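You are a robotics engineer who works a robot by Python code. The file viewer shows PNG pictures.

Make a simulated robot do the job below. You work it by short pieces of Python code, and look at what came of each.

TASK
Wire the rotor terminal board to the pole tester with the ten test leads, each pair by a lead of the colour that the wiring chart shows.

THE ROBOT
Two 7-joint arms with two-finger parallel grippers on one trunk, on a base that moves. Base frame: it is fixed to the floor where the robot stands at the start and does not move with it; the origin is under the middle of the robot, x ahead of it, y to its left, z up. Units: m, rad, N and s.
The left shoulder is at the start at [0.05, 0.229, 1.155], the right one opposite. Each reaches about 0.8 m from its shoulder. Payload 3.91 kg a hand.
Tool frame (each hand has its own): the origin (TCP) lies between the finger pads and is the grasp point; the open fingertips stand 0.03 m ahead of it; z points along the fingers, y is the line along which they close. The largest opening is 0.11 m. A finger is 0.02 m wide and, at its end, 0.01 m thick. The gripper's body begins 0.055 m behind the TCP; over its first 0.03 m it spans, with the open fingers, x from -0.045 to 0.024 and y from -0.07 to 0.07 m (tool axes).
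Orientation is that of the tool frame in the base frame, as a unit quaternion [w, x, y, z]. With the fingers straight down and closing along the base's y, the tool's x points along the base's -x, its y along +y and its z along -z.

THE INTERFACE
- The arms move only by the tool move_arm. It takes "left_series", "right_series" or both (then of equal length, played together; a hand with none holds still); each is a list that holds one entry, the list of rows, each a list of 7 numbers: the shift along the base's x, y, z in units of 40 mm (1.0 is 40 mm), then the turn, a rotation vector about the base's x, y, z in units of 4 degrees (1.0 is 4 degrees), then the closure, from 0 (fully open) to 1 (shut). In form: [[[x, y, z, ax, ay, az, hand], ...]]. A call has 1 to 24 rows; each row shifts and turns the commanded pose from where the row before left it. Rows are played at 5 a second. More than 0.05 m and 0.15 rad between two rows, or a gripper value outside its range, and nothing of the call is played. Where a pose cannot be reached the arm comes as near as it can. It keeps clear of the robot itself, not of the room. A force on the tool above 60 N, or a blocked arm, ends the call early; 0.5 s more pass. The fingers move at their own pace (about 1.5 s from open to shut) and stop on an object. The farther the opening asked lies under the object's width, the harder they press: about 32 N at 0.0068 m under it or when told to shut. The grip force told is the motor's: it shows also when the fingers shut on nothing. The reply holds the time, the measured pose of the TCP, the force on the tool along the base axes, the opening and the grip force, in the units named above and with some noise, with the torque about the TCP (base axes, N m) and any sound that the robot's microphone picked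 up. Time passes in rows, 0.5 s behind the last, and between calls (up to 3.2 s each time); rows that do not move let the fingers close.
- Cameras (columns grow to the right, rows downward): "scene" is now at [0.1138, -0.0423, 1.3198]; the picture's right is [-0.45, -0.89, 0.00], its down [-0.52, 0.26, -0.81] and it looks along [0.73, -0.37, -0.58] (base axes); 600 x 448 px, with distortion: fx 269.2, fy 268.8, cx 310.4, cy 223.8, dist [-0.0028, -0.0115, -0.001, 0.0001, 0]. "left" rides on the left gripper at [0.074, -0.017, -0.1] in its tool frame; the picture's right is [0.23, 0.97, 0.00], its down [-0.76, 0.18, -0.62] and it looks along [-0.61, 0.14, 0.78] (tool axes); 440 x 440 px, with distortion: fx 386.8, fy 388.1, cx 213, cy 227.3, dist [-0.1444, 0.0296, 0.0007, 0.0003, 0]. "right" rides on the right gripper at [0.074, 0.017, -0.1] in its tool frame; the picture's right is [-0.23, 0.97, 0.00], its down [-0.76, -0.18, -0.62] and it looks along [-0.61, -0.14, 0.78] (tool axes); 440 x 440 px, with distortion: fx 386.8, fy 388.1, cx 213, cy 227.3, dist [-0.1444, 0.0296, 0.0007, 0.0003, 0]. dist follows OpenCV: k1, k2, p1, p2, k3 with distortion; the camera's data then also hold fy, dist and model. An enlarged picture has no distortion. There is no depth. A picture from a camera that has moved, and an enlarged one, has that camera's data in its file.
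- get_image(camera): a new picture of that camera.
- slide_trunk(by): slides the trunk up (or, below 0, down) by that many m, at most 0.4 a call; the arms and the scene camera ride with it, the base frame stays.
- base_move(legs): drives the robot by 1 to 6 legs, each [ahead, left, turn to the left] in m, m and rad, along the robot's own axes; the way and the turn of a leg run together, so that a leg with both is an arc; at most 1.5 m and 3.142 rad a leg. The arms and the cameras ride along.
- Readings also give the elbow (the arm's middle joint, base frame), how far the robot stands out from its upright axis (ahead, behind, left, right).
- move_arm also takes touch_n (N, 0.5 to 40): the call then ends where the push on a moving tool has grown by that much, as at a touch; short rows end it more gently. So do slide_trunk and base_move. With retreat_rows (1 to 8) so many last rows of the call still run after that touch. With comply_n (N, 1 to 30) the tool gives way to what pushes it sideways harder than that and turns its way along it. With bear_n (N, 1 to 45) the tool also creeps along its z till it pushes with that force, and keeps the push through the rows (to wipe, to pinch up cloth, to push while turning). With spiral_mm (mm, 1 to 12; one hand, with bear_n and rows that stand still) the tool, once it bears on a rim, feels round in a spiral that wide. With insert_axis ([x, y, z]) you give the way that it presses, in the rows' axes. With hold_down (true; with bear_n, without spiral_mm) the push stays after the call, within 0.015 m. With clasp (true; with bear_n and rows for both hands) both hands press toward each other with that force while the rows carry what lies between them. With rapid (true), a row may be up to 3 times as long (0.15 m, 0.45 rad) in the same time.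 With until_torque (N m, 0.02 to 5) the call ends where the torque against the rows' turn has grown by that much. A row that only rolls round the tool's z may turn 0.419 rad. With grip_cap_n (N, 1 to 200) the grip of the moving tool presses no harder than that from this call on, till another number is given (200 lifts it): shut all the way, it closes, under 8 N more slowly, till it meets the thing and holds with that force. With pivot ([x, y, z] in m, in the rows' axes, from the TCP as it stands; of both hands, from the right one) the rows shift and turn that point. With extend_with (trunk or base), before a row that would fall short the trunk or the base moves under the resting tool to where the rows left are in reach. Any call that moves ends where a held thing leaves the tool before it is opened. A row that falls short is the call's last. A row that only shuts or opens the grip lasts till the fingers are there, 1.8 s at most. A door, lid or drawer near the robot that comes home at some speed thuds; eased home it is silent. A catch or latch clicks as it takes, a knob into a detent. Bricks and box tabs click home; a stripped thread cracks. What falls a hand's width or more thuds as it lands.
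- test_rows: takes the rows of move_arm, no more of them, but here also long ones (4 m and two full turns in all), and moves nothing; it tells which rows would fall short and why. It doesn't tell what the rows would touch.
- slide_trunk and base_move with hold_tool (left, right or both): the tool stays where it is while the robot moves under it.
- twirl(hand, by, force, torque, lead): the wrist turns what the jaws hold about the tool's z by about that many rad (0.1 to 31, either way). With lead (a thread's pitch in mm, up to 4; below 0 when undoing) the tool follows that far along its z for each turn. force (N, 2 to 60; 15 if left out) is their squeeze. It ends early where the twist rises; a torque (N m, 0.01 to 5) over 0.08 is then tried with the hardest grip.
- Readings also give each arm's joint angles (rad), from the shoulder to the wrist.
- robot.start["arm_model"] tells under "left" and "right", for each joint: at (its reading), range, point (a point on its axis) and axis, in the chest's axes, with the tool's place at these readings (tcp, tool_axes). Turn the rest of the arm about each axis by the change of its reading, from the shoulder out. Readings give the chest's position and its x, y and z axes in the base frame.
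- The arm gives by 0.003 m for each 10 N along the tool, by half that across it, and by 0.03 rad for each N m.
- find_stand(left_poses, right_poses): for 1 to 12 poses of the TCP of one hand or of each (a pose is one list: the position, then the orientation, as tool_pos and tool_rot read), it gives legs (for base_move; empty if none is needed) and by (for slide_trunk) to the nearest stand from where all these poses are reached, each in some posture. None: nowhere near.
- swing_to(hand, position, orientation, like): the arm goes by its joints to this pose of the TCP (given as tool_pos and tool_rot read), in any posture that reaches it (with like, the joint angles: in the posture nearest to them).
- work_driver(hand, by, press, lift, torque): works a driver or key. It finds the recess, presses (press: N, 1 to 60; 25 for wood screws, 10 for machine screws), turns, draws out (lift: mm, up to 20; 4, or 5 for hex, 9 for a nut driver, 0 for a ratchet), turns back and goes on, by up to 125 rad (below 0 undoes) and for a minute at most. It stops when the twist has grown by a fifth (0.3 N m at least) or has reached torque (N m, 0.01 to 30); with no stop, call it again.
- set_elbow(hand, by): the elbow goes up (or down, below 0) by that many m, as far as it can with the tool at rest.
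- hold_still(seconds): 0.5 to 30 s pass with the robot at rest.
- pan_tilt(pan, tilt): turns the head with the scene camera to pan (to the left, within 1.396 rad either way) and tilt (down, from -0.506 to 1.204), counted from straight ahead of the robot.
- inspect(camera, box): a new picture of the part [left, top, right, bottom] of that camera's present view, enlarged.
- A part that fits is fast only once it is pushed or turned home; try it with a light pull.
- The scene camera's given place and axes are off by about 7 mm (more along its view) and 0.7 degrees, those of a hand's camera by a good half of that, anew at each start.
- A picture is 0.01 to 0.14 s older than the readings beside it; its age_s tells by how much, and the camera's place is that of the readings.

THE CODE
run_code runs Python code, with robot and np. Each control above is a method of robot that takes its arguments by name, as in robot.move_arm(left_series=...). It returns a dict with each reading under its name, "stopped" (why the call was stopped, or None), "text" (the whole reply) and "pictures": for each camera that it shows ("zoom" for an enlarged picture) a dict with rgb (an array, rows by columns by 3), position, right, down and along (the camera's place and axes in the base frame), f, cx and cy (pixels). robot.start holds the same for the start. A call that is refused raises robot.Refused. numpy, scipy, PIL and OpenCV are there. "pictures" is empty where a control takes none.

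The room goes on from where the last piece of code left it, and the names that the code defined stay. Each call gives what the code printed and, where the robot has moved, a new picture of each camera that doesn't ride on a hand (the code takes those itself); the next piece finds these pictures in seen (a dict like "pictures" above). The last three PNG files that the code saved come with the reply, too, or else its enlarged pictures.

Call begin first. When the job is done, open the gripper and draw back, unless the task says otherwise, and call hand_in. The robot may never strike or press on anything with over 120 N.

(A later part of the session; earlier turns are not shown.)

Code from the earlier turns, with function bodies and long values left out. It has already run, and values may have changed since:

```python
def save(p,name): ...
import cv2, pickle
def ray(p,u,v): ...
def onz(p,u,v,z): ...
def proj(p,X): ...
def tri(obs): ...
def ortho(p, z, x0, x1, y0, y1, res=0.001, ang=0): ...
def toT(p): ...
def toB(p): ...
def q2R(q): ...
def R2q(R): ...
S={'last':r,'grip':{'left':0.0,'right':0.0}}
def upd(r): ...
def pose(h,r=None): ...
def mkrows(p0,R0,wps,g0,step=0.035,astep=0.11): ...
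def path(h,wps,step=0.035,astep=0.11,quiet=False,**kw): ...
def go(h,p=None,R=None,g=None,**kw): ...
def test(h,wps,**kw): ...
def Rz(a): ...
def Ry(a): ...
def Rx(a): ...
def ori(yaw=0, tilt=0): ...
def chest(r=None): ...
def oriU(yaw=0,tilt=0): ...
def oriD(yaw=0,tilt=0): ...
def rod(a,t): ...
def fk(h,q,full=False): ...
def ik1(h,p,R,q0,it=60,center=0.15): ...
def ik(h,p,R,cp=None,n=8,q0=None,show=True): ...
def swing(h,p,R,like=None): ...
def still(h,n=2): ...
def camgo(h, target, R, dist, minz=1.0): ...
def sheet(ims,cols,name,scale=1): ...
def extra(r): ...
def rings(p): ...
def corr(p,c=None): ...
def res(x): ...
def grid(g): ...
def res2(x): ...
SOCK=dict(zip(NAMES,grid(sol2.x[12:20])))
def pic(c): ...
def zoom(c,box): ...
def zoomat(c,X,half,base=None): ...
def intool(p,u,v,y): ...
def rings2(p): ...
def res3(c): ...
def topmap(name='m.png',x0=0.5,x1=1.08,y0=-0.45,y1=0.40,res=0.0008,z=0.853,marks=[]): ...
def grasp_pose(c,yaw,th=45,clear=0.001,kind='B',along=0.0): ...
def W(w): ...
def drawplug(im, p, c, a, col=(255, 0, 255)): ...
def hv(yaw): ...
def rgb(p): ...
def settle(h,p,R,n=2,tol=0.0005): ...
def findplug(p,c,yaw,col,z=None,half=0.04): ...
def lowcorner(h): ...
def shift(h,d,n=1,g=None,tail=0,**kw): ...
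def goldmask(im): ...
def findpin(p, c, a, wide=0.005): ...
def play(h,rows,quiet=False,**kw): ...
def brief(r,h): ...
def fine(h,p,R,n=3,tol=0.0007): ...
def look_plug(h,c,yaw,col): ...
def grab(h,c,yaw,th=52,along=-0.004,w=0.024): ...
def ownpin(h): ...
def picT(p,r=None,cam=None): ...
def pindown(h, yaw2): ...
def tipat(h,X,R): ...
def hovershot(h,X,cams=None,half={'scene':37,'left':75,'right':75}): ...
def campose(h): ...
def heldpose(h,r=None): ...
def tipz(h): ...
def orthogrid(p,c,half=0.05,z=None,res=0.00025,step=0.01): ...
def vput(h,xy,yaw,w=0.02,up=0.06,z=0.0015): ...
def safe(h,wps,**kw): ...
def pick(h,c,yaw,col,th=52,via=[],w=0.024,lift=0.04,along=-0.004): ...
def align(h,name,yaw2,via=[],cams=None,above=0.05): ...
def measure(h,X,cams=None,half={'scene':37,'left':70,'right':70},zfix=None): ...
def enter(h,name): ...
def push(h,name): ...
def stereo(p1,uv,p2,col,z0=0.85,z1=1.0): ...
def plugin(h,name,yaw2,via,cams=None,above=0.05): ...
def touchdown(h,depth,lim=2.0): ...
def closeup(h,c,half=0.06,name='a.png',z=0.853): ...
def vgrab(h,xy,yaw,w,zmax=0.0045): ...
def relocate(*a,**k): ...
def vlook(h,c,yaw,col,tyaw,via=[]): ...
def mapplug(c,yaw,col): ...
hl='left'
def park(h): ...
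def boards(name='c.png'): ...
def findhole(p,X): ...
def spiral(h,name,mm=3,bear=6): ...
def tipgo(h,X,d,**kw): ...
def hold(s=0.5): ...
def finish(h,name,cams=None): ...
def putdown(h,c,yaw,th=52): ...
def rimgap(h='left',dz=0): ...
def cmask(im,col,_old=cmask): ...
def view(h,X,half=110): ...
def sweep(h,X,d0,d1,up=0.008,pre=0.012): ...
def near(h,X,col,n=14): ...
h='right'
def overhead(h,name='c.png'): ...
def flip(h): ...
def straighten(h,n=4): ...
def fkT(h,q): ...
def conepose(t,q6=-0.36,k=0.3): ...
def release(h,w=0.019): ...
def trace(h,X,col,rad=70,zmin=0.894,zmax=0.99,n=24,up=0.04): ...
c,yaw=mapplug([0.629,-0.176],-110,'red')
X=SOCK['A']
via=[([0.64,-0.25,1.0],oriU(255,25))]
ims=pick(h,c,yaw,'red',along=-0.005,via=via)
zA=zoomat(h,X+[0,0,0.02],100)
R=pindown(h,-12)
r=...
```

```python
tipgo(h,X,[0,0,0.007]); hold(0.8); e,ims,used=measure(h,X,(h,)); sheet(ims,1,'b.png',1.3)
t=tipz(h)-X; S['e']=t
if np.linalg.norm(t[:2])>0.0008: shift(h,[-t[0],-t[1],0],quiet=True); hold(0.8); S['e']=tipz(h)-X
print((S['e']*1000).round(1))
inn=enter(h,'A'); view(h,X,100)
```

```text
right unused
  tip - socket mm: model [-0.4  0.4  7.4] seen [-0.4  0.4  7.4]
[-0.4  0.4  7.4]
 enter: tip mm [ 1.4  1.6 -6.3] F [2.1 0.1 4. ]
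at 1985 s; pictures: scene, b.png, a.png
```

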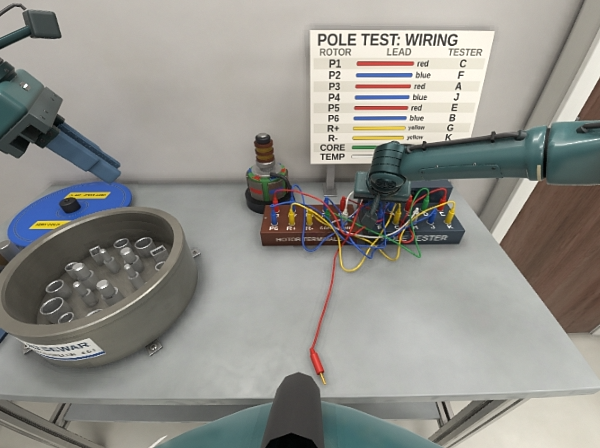

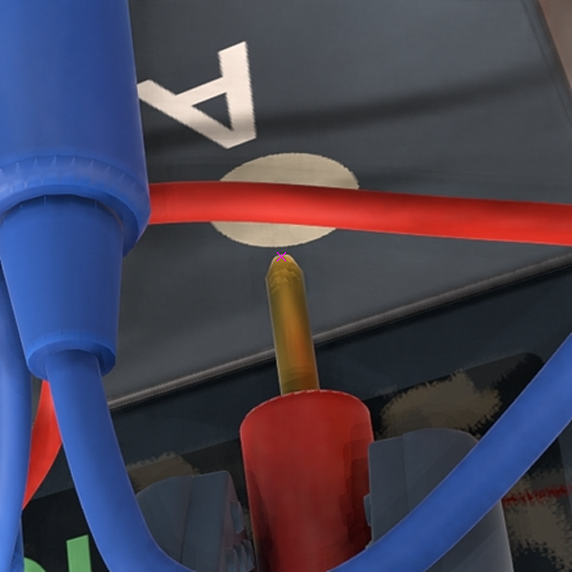

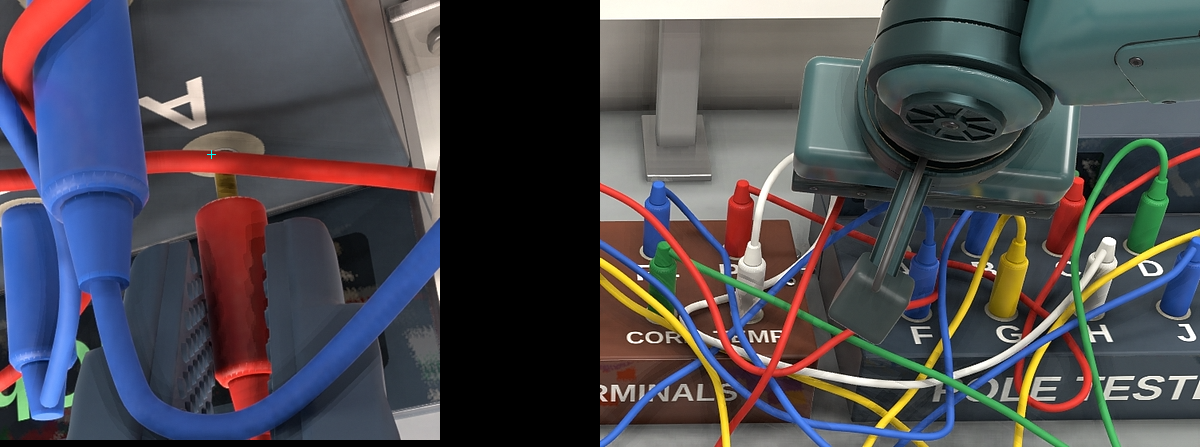

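```python
ok=push(h,'A'); print(ok); view(h,X,100)
```

```text
push [ 1.9 -0.4 -9.9] [ 1.5 -0.3  3.1]
 push [  0.4  -0.4 -12.4] [ 2.8 -0.5  6.1]
 push [  0.9   1.2 -12.8] [1.5 0.3 8.5]
 push [  1.3  -0.1 -14.2] [-0.  -2.5 11.2]
 push [  0.2   0.4 -16.4] [-0.1 -3.1 12.7] heard: snap
True
at 1993 s; pictures: scene, a.png
```

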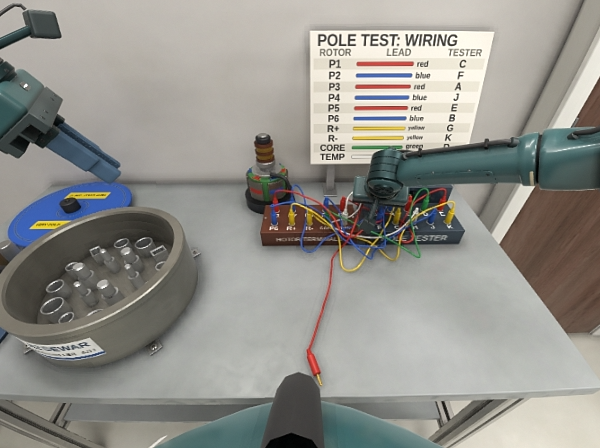

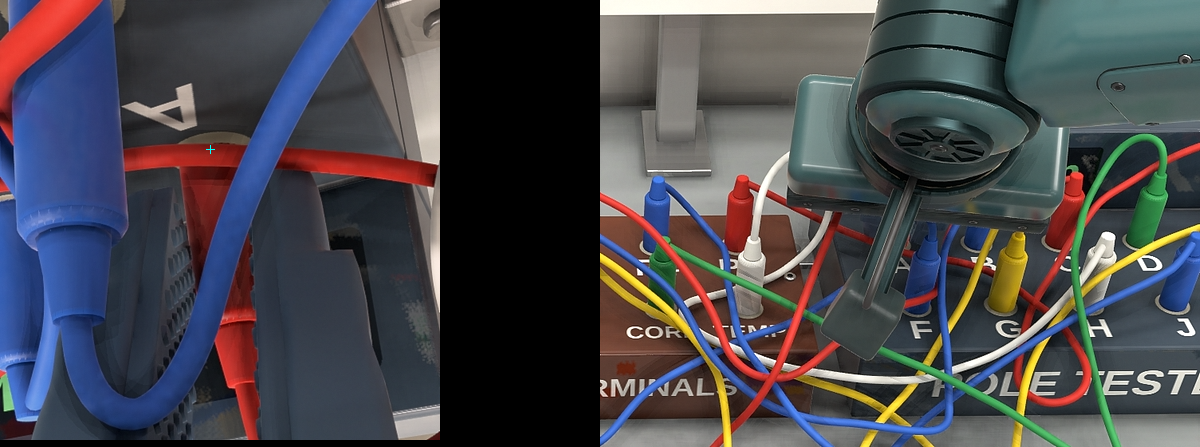

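```python
r=shift(h,[0,0,-0.002],n=2,touch_n=8,quiet=True); r=hold(0.5); print(((tipz(h)-X)*1000).round(1),toT(r['right_force']).round(1))
release(h)
Rr=pose(h)[1]
safe(h,[([0.80,-0.17,1.07],Rr),([0.70,-0.36,1.06],oriU(-172,-25))],quiet=True); hold(1.0); print(S['last']['right_joint angles'])
sheet([zoom('scene',[250,175,355,255]),zoom('scene',[345,175,450,255])],2,'c.png'); topmap(x0=0.48,x1=1.0,y0=-0.3,y1=0.3,res=0.0006)
```

```text
[  1.5   0.5 -18.9] [ 0.7 -1.7 12.4]
F before opening [ 2.8 -1.   7.8]
[2.213, 1.428, -2.037, 1.965, 1.559, -1.29, 0.394]
at 2005 s; pictures: scene, c.png, m.png
```

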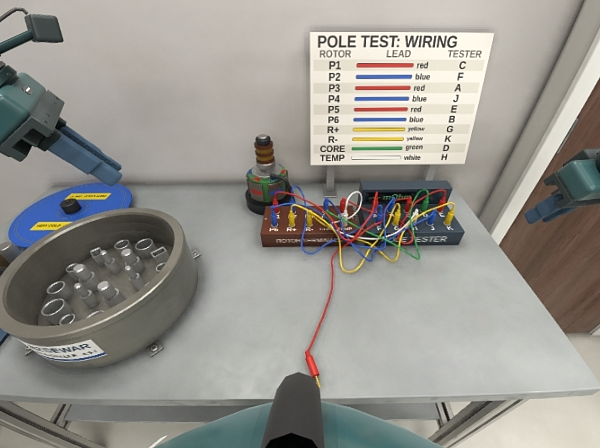

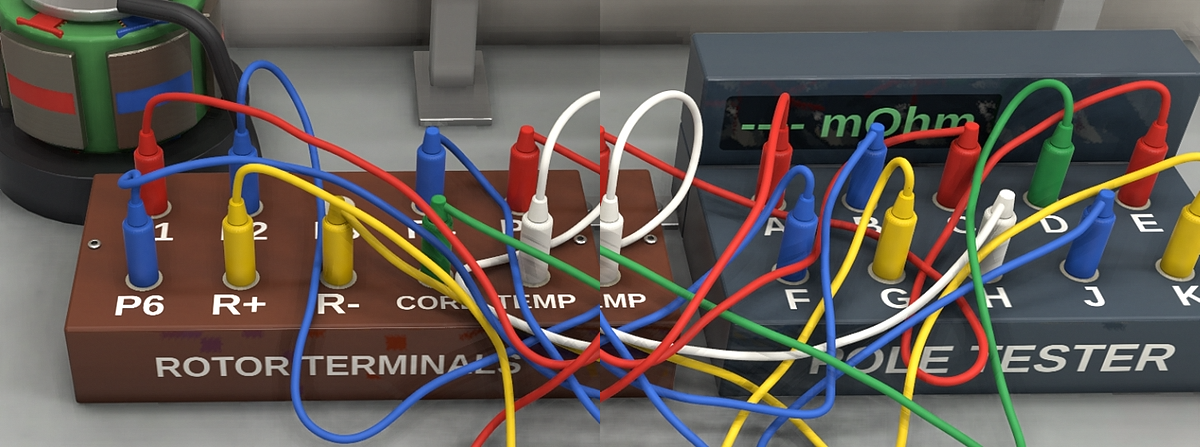

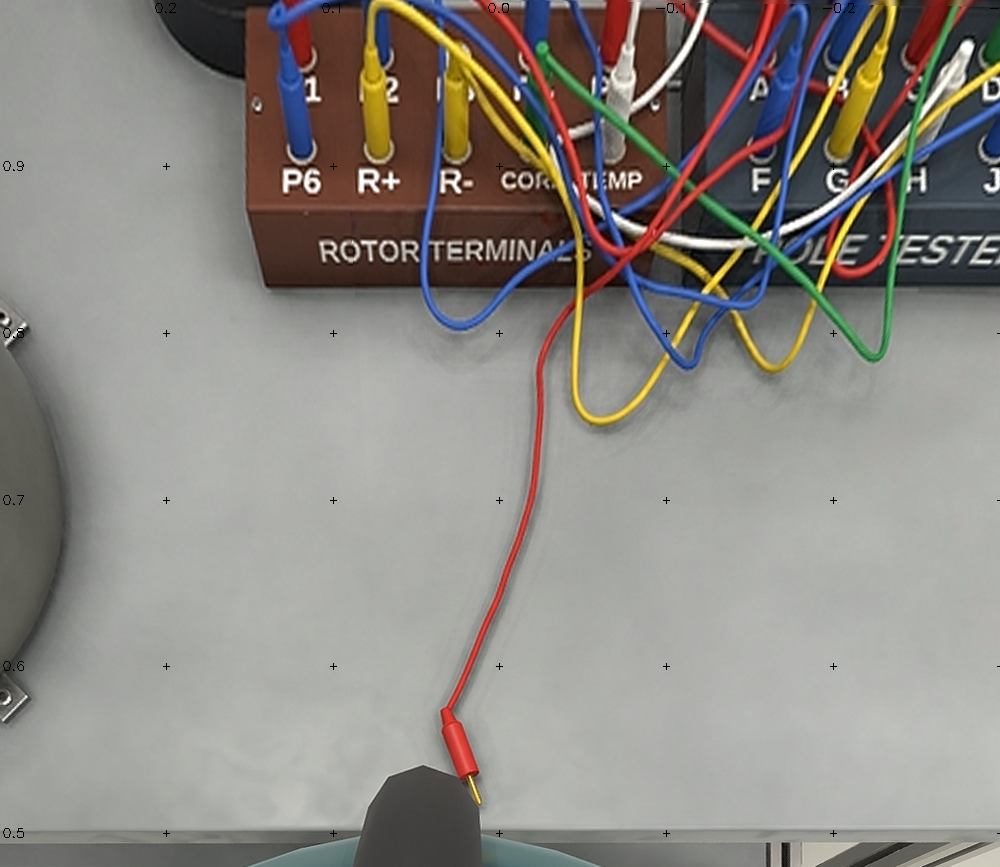

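```python
c,yaw=mapplug([0.55,0.024],-160,'red')
pb,Rb=grasp_pose(c,yaw,52); X=SOCK['P3']; ik(hl,pb,Rb)
R1=pindown(hl,8); p1=tipat(hl,X,R1)
via=[([0.66,0.2,1.1],oriU(-100,20)),([0.58,0.06,1.02],oriU(-150,30),W(0.045))]
t=test(hl,via+[(pb+[0,0,0.08],Rb),(pb,Rb),(pb+[0,0,0.04],Rb),([0.64,0.07,0.96],oriU(-170,10)),(p1+[-0.14,0.03,0.08],R1),(p1+[0,0,0.08],R1),(p1-[0,0,0.02],R1)],step=0.2,astep=0.5); print(t['text'])
safe(hl,via+[(pb+[0,0,0.08],Rb)],quiet=True); r=hold(0.5); print(r['left_joint angles'],toT(r['left_elbow']).round(3),rimgap(),rimgap(dz=-0.06))
```

```text
plug [0.5502 0.0246] yaw -159.8 len 0.0346 wid 0.0126
   left [ 1.22  0.36 -1.62  1.52 -0.98  1.47 -1.73] margin 0.54 elbow [0.58 0.35 1.06] cur
   left [ 1.1   0.36 -1.46  1.52  2.04 -1.56  1.47] margin 0.44 elbow [0.57 0.35 1.03] 
every row is in reach
[1.536, 0.374, -1.801, 1.63, -0.689, 1.381, -1.726] [0.601 0.358 1.144] 0.14701691459272814 0.08986801707401199
at 2010 s; pictures: scene, 3289_zoom.png
```

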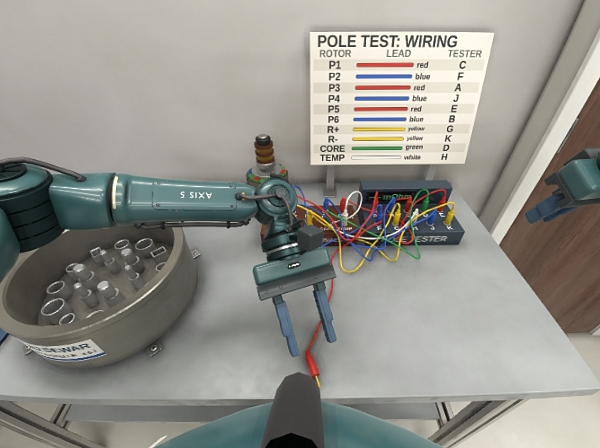

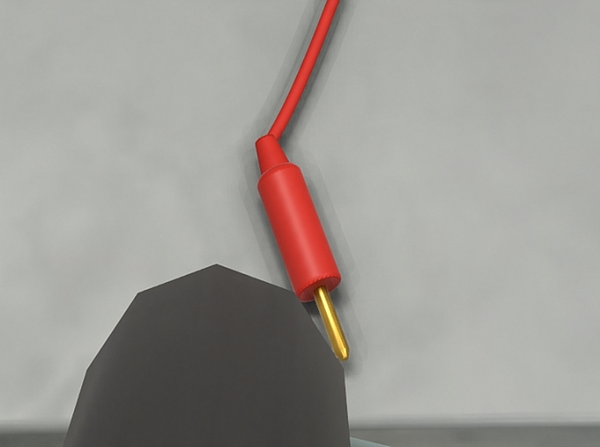

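```python
ims=pick(hl,c,yaw,'red',along=-0.005); sheet(ims,2,'b.png'); print(S['last']['left_joint angles'])
R=pindown(hl,8)
r=safe(hl,[([0.62,0.08,0.95],oriU(-170,15)),([0.69,0.10,1.0],oriU(-172,-20)),(tipat(hl,X+[-0.12,0.06,0.085],R),R)],quiet=True,step=0.015,astep=0.09); r=hold(0.6); print(S['last']['left_joint angles'],toT(r['left_force']).round(1))
for col in ('red','blue','yellow'):
    t=trace(hl,X,col,rad=110,n=24,up=0.03,zmax=0.99); t=t[(np.abs(t[:,1])<40)&(t[:,0]<24)&(t[:,0]>-65)]; print(col); print(t)
sheet([zoomat(hl,X+[0,0,0.03],110),zoomat('scene',X+[0,0,0.02],45)],2,'a.png')
```

```text
plug [0.5486 0.0242] yaw -159.9 len 0.0370 wid 0.0126
 by tip [0.5482 0.024 ] diff mm [0.8 0.2]
touch: corner z 0.8498 F [0.1 2.3 6. ]
left t 2021.0 p [0.569  0.0315 0.8761] z [-0.741 -0.271 -0.614] y [-0.343  0.939 -0.001] F [-0.1  2.6  6.9] w 0.0116 gf 31.9 
held (array([-0.002 ,  0.0002,  0.0279]), array([0.6155, 0.    , 0.7882])) tip px [333.  69.] [ 0.149 -0.989] corner ahead 0.0091
left t 2022.2 p [0.5672 0.0303 0.9154] z [-0.739 -0.275 -0.614] y [-0.346  0.938 -0.004] F [ 0.2 -0.4  0.8] w 0.0116 gf 31.8 
own tip px (array([332.8,  69. ]), array([ 0.148, -0.989]), np.float64(0.0136)) pred [333.  69.]
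[1.456, 0.351, -1.831, 1.564, -0.742, 1.365, -1.792]
[2.08, 0.295, -2.073, 1.834, -1.88, 1.182, -1.377] [-0.3  0.2 -0.1]
red
[[  3.  15.  36.]
 [-34.  14.  62.]
 [ 18.  11.  25.]
 [-32.  10.  60.]
 [-35.   3.  58.]
 [-39.  -2.  58.]
 [-43.  -9.  56.]
 [-46. -13.  56.]
 [-48. -16.  55.]
 [-49. -18.  55.]
 [-55. -28.  51.]
 [-62. -34.  48.]]
blue
[[-61.  36.  72.]
 [-45.  20.  55.]
 [-46.  17.  55.]
 [-43. -39.  51.]
 [-45. -39.  51.]
 [ 15.   6.   5.]
 [-55.   6.  57.]
 [-21.  38.  31.]
 [ -6.   8.  18.]
 [-33.  36.  36.]
 [-43.  35.  40.]
 [-54. -12.  45.]
 [-24.   7.  20.]
 [-29.   7.  21.]
 [-58. -19.  42.]
 [-54.   8.  20.]
 [-53.   8.  16.]]
yellow
[[-41.  36.  52.]
 [-44.  34.  54.]
 [-43.  36.  53.]
 [-46.  33.  56.]
 [-26.  39.  40.]
 [-39.  38.  50.]
 [-51.  37.  59.]
 [-47.  19.  52.]
 [-53.  16.  53.]
 [-57.  12.  53.]
 [-55.   9.  50.]
 [-28.  -0.  21.]
 [ -8.  -5.   3.]
 [-53.  -6.  36.]
 [-34. -12.  19.]
 [-31. -14.  15.]
 [-26. -16.   9.]
 [-25. -18.   7.]
 [-24. -20.   4.]
 [-58. -12.  30.]
 [-46.  -1.  19.]
 [-26. -24.   3.]
 [-59. -15.  27.]
 [-60. -17.  25.]]
at 2028 s; pictures: scene, b.png, a.png
```

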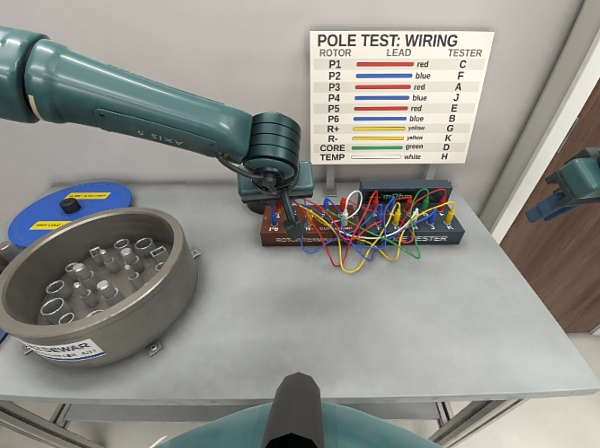

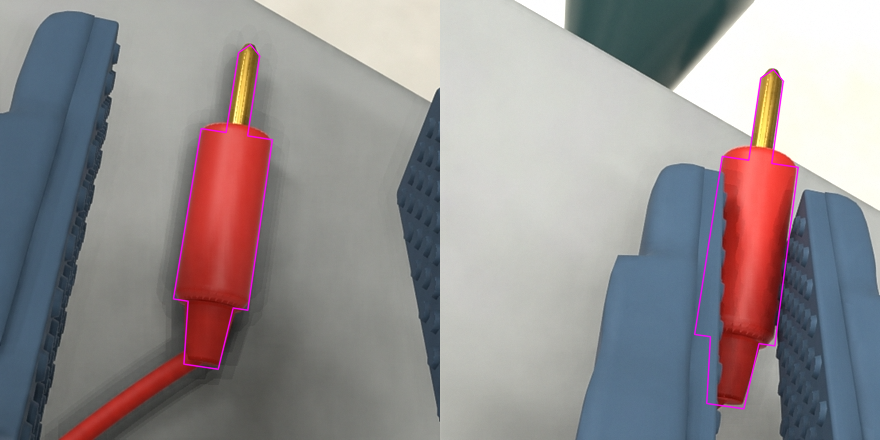

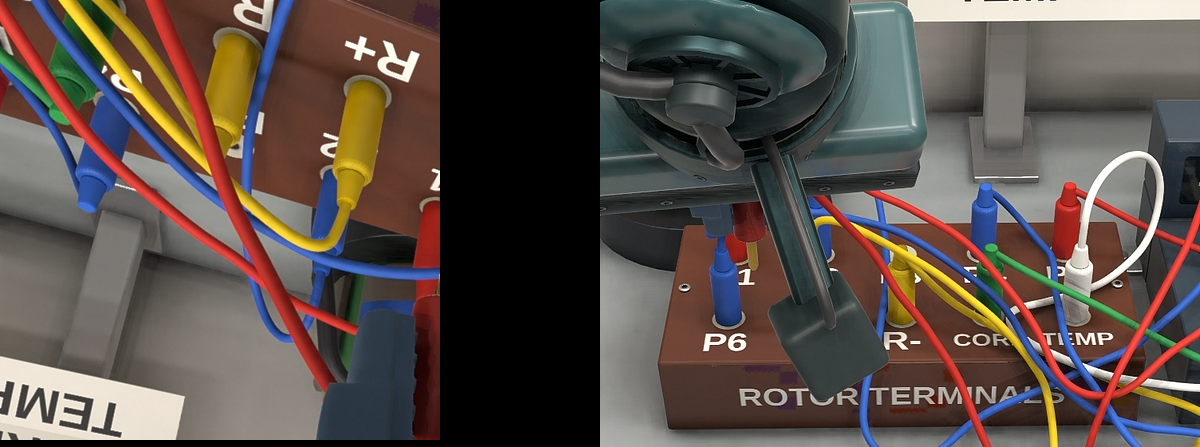

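```python
r=safe(hl,[(tipat(hl,X+[-0.07,0.01,0.088],R),R),(tipat(hl,X+[-0.02,-0.008,0.082],R),R),(tipat(hl,X+[0.002,-0.008,0.065],R),R)],quiet=True,step=0.008,touch_n=4); print(r['stopped']); r=hold(0.6); print(((tipz(hl)-X)*1000).round(1),toT(r['left_force']).round(1))
if (tipz(hl)-X)[0]>-0.005:
    r=safe(hl,[(tipat(hl,X+[0.002,-0.007,0.012],R),R)],quiet=True,step=0.008,touch_n=5); r=hold(0.6); print(((tipz(hl)-X)*1000).round(1),toT(r['left_force']).round(1))
view(hl,X,120)
```

```text
None
[ 1.  -7.9 66.6] [-0.6  1.6 -0.7]
[ 4.9 -6.1 11.3] [ 0.1  1.  -1. ]
at 2039 s; pictures: scene, a.png
```

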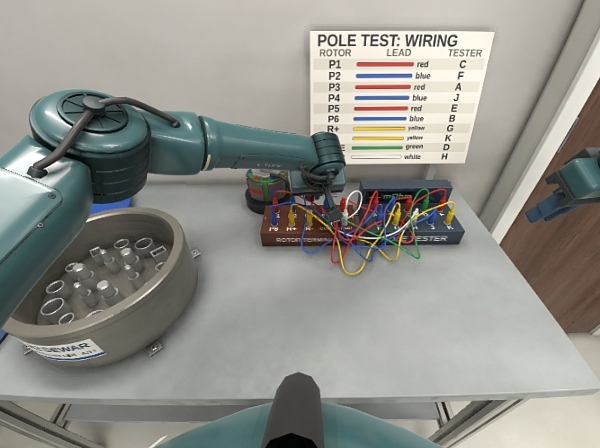

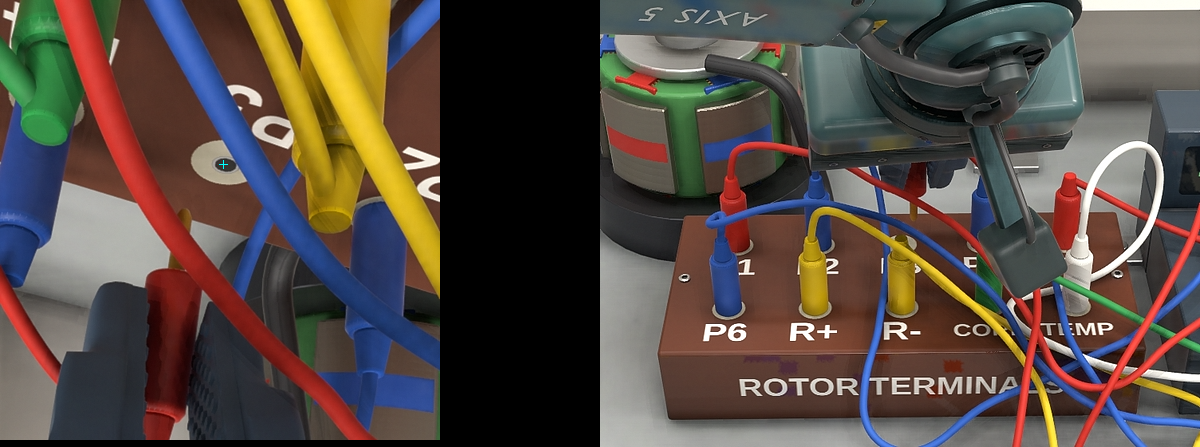

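```python
r=tipgo(hl,X,[0,0,0.008],touch_n=5); r=hold(0.8); print(((tipz(hl)-X)*1000).round(1),toT(r['left_force']).round(1)); e,ims,used=measure(hl,X,(hl,)); view(hl,X,100); sheet(ims,1,'b.png')
```

```text
[-0.3 -0.7  6.9] [ 0.3  0.2 -0.7]
   left unused
  tip - socket mm: model [-0.3 -0.7  6.9] seen [-0.3 -0.7  6.9]
at 2040 s; pictures: scene, a.png, b.png
```

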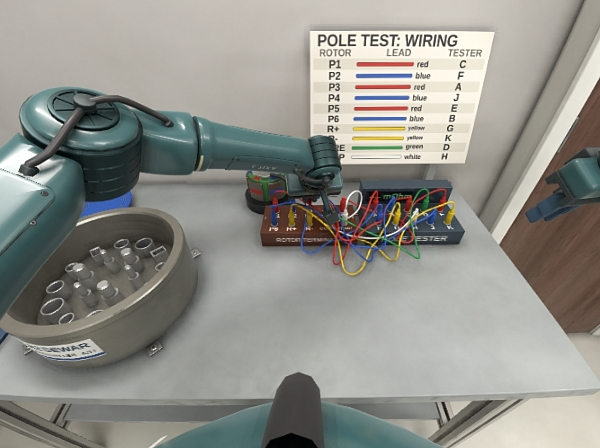

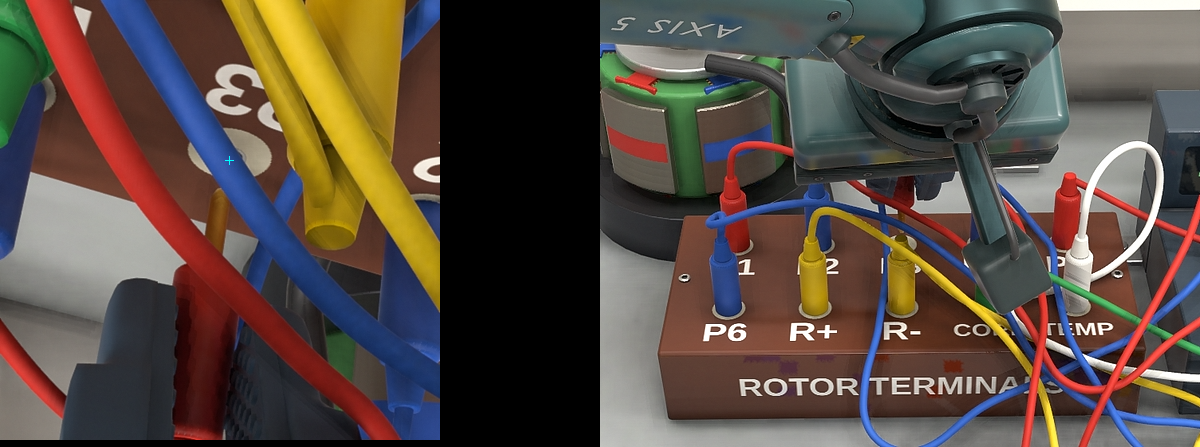

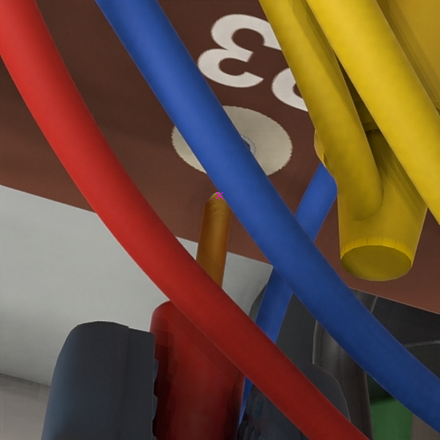

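```python
sweep(hl,X,(-0.001,-0.004),(-0.003,0.009),up=0.006,pre=0.007); view(hl,X,100)
```

```text
down [-1.9 -2.8 -0.4] [ 0.5  0.4 -0.1]
swept [-4.1 10.7  1.1] [ 0.3 -0.1  0.2]
at 2049 s; pictures: scene, a.png
```

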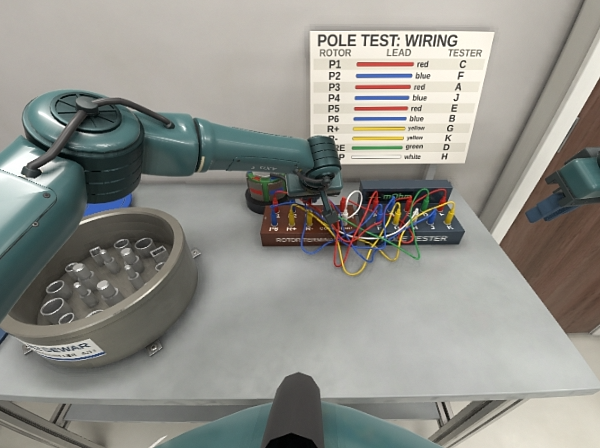

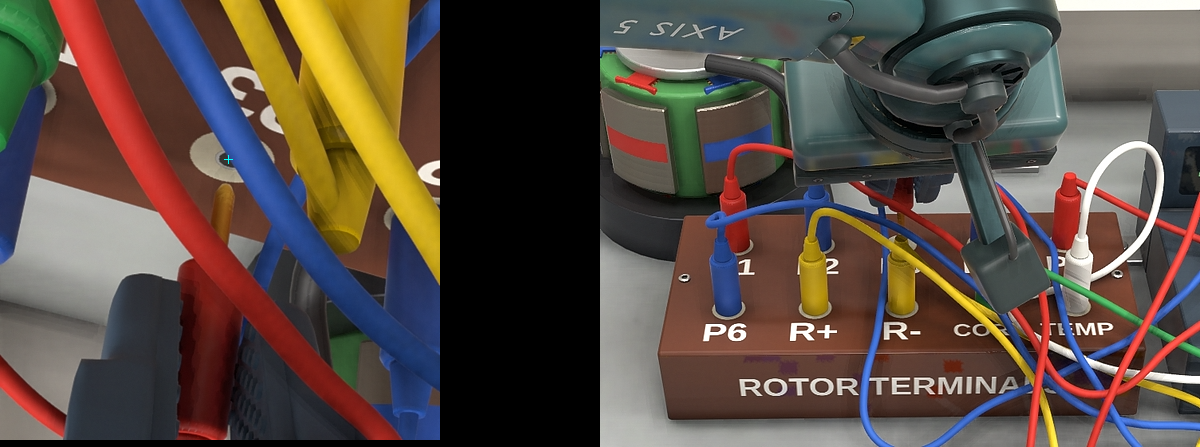

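```python
t=tipz(hl)-X; print((t*1000).round(1)); 
if np.linalg.norm(t[:2]-[0,0.0003])>0.0009: shift(hl,[-t[0],0.0003-t[1],0],quiet=True); hold(0.8)
S['e']=tipz(hl)-X; print((S['e']*1000).round(1))
inn=enter(hl,'P3')
if not inn and (tipz(hl)-X)[2]<0.0015: inn=spiral(hl,'P3')
z0=zoomat(hl,X+[0,0,0.012],90)
ok=push(hl,'P3') if inn else False
print(ok); sheet([z0,zoomat(hl,X+[0,0,0.012],90)],2,'a.png')
```

```text
[-0.5  0.2  5.9]
[-0.5  0.2  5.9]
 enter: tip mm [-1.6  0.1 -5.9] F [-1.   0.5  2.9] 
 push [ -0.8   0.3 -11.9] [-3.   1.2  5.7]
 push [ -1.    0.  -12.1] [-2.   2.3  7.1]
 push [ -0.6  -0.3 -13.8] [-3.2  1.4 11.2]
 push [ -1.3  -0.6 -18.8] [-3.4  2.4  8.6] heard: snap
 push [ -0.2   0.9 -19.2] [-2.9  2.8 13.2]
True
at 2058 s; pictures: scene, a.png
```

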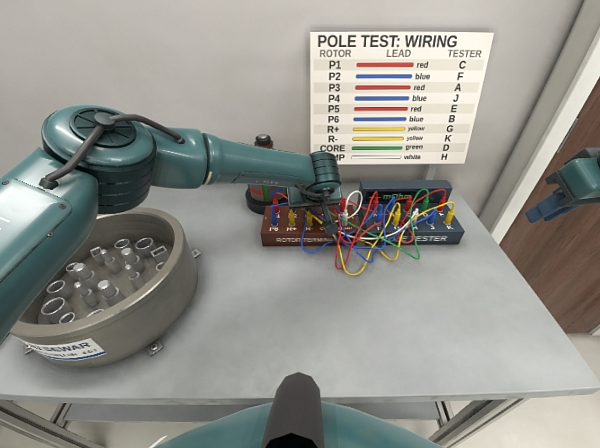

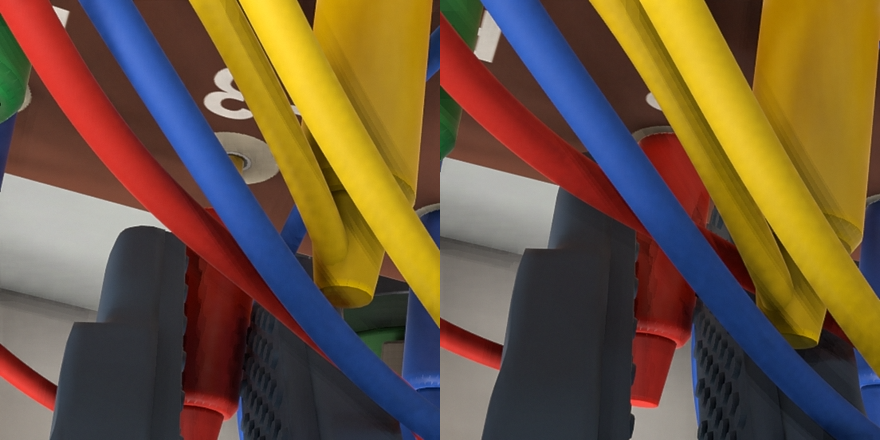

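```python
release(hl)
Rr=pose(hl)[1]; z0=zoom('scene',[250,175,355,255])
safe(hl,[([0.78,0.07,1.09],Rr),([0.70,0.2,1.12],oriU(-130,5)),([0.68,0.30,1.16],oriU(-60,30))],quiet=True); hold(1.5)
sheet([zoom('scene',[255,180,362,260]),zoom('scene',[358,175,468,257])],2,'c.png',1.3)
```

```text
F before opening [1.9 1.1 5.5]
at 2074 s; pictures: scene, c.png
```

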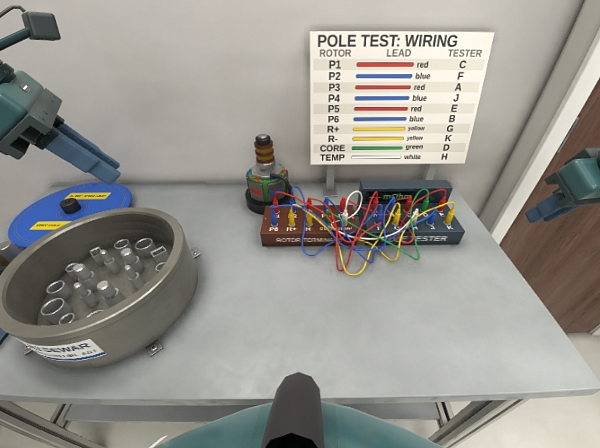

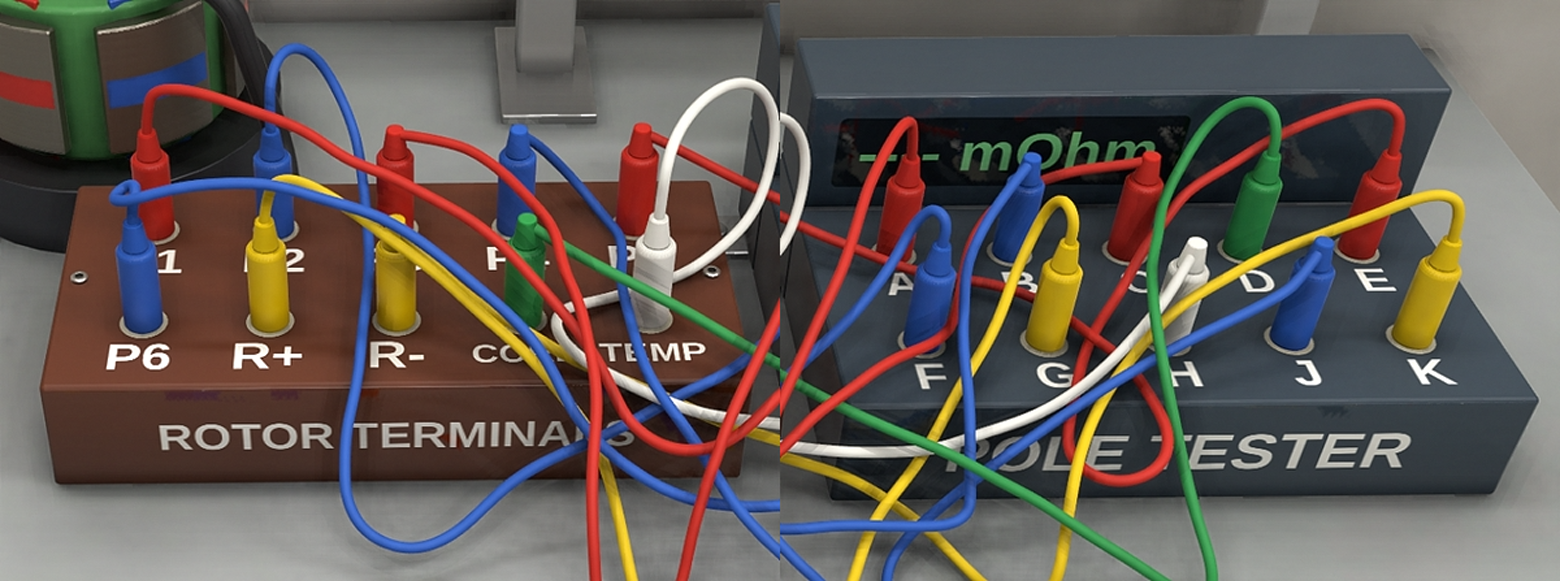

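```python
zc=zoom('scene',[300,25,500,172]); sheet([zc],1,'b.png',1.2)
ims=[]
for nm in (['P1','P2','P6','R+'],['P3','P4','P5','R-','CORE','TEMP'],['A','B','C','F','G','H'],['D','E','J','K']):
    Xc=np.mean([SOCK[n] for n in nm],0); z=zoomat('scene',Xc+[0,0,0.02],37); im=rgb(z).copy()
    # take out the small camera offset by one rigid shift is not needed: draw the expected rear end of a seated plug
    for n in nm:
        for dz,col in ((0.0,(0,255,255)),(0.032,(255,0,255)),(0.045,(255,0,255))):
            u,v=proj(z,SOCK[n]+[0,0,dz])[0]; cv2.line(im,(int(u)-22,int(v)),(int(u)-16,int(v)),col,1); cv2.line(im,(int(u)+16,int(v)),(int(u)+22,int(v)),col,1)
    ims.append(im)
sheet(ims,2,'a.png',1.25)
```

```text
at 2074 s; pictures: b.png, a.png
```

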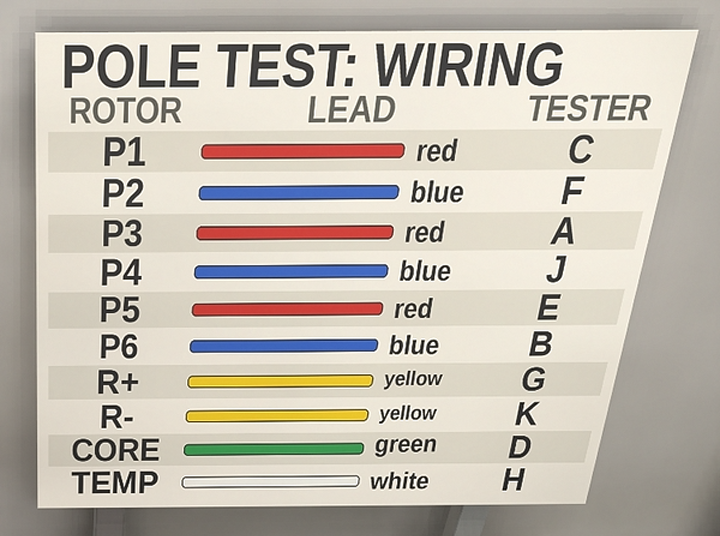

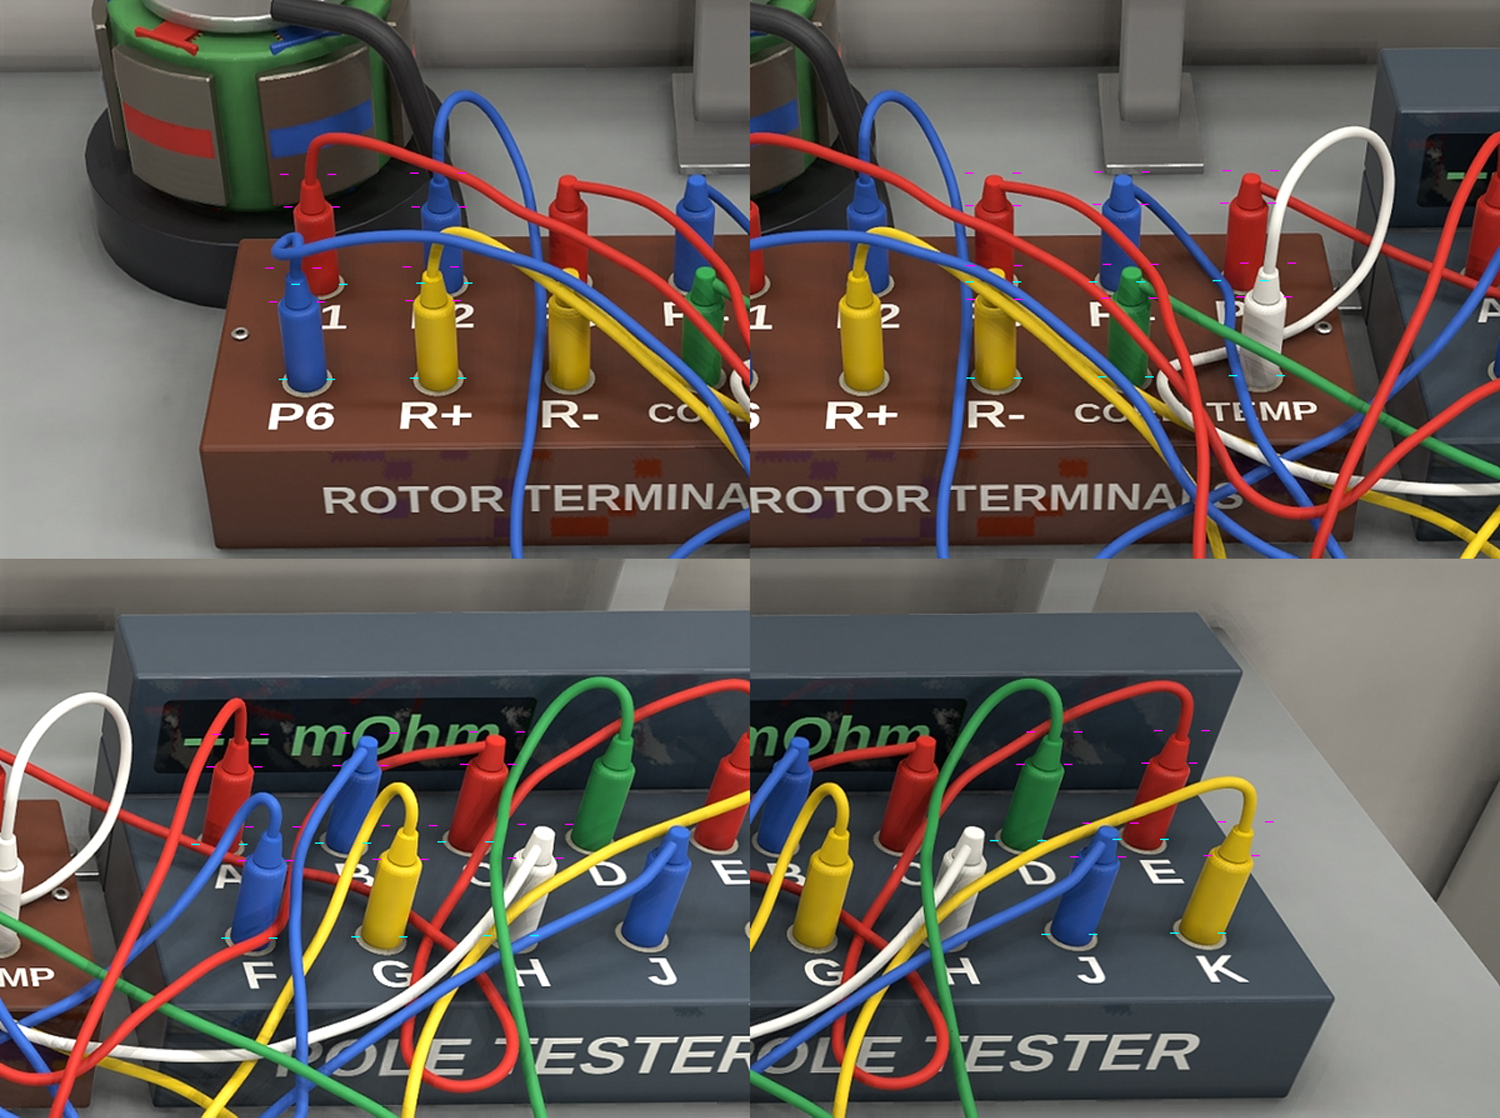

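```python
safe(h,[([0.64,-0.40,1.14],oriU(-172,-25),0.0)],quiet=True); shift(h,[0,0,0],g=0.0,tail=3,quiet=True)
safe(hl,[([0.63,0.30,1.18],oriU(-60,25),0.0)],quiet=True); shift(hl,[0,0,0],g=0.0,tail=3,quiet=True)
r=hold(8.0); print(r['text'])
s0=robot.start['pictures']['scene']; sheet([s0['rgb'],pic('scene')['rgb']],2,'a.png'); topmap(x0=0.6,x1=1.08,y0=-0.45,y1=0.25,res=0.0006)
```

```text
t: 2086.1
left_tool_pos: [0.6983, 0.03, 1.1801]
left_tool_rot: [0.142, 0.733, -0.646, 0.161]
left_force: [-1.1, 0.6, 0.6]
left_mean force: [-0.02, 0.11, 0.0]
left_ft_torque: [-0.01, 0.0, -0.01]
left_gripper_width: 0.1098
left_grip_force: 0.1
left_joint angles: [2.431, 1.271, -1.874, 2.004, -1.005, 1.513, -0.246]
left_elbow: [0.5662, 0.3634, 1.2379]
right_tool_pos: [0.4365, -0.6176, 1.1382]
right_tool_rot: [0.216, 0.126, 0.968, -0.028]
right_force: [0.2, 0.1, 0.9]
right_mean force: [0.03, -0.03, 0.02]
right_ft_torque: [-0.01, 0.03, -0.01]
right_gripper_width: 0.1097
right_grip_force: 0.0
right_joint angles: [2.412, 1.581, -1.887, 1.972, 1.66, -1.632, 0.267]
right_elbow: [0.0918, -0.5903, 1.1635]
trunk travel left (down, up): [-0.378, 0.125]
robot x, y, heading: [0.2428, -0.0678, -0.401]
stands out: [0.444, 0.295, 0.585, 0.597]
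chest position: [0.2459, -0.0684, 1.1597]
chest axes: [[0.9194, -0.3933, 0.0], [0.3933, 0.9194, 0.0], [0.0, 0.0, 1.0]]
head pan, tilt: [0.0, 0.698]
at 2086 s; pictures: scene, a.png, m.png
```

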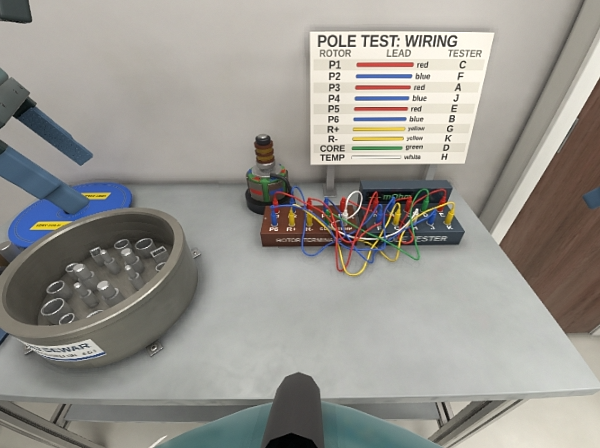

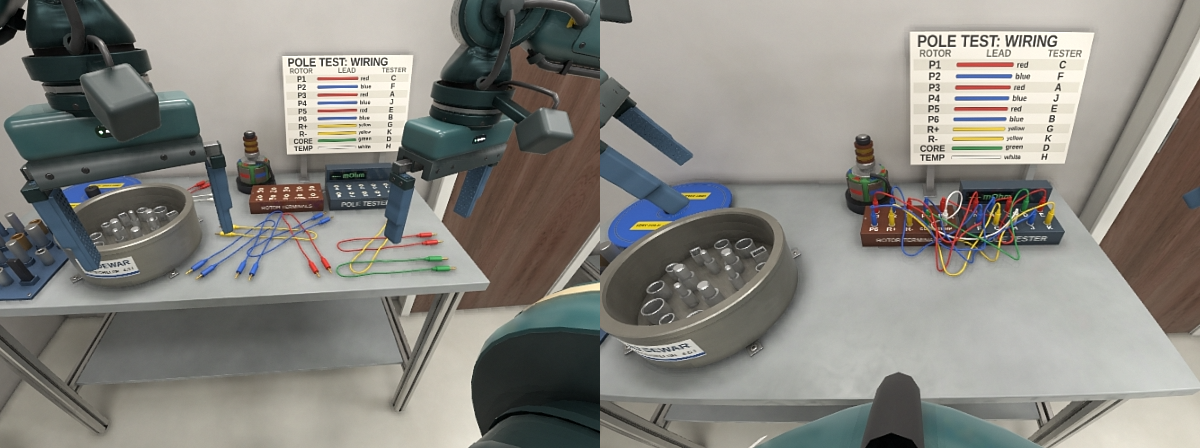

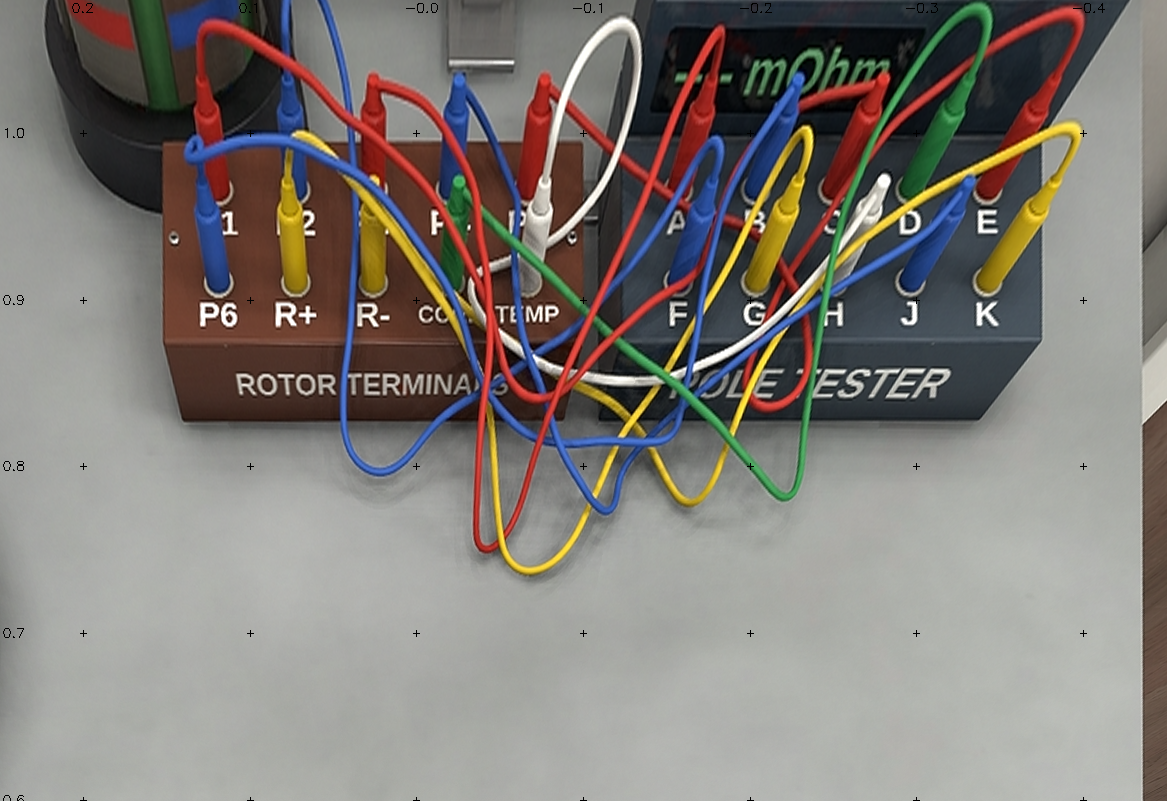

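Request:
hand_in()

```text
Handed in.
```

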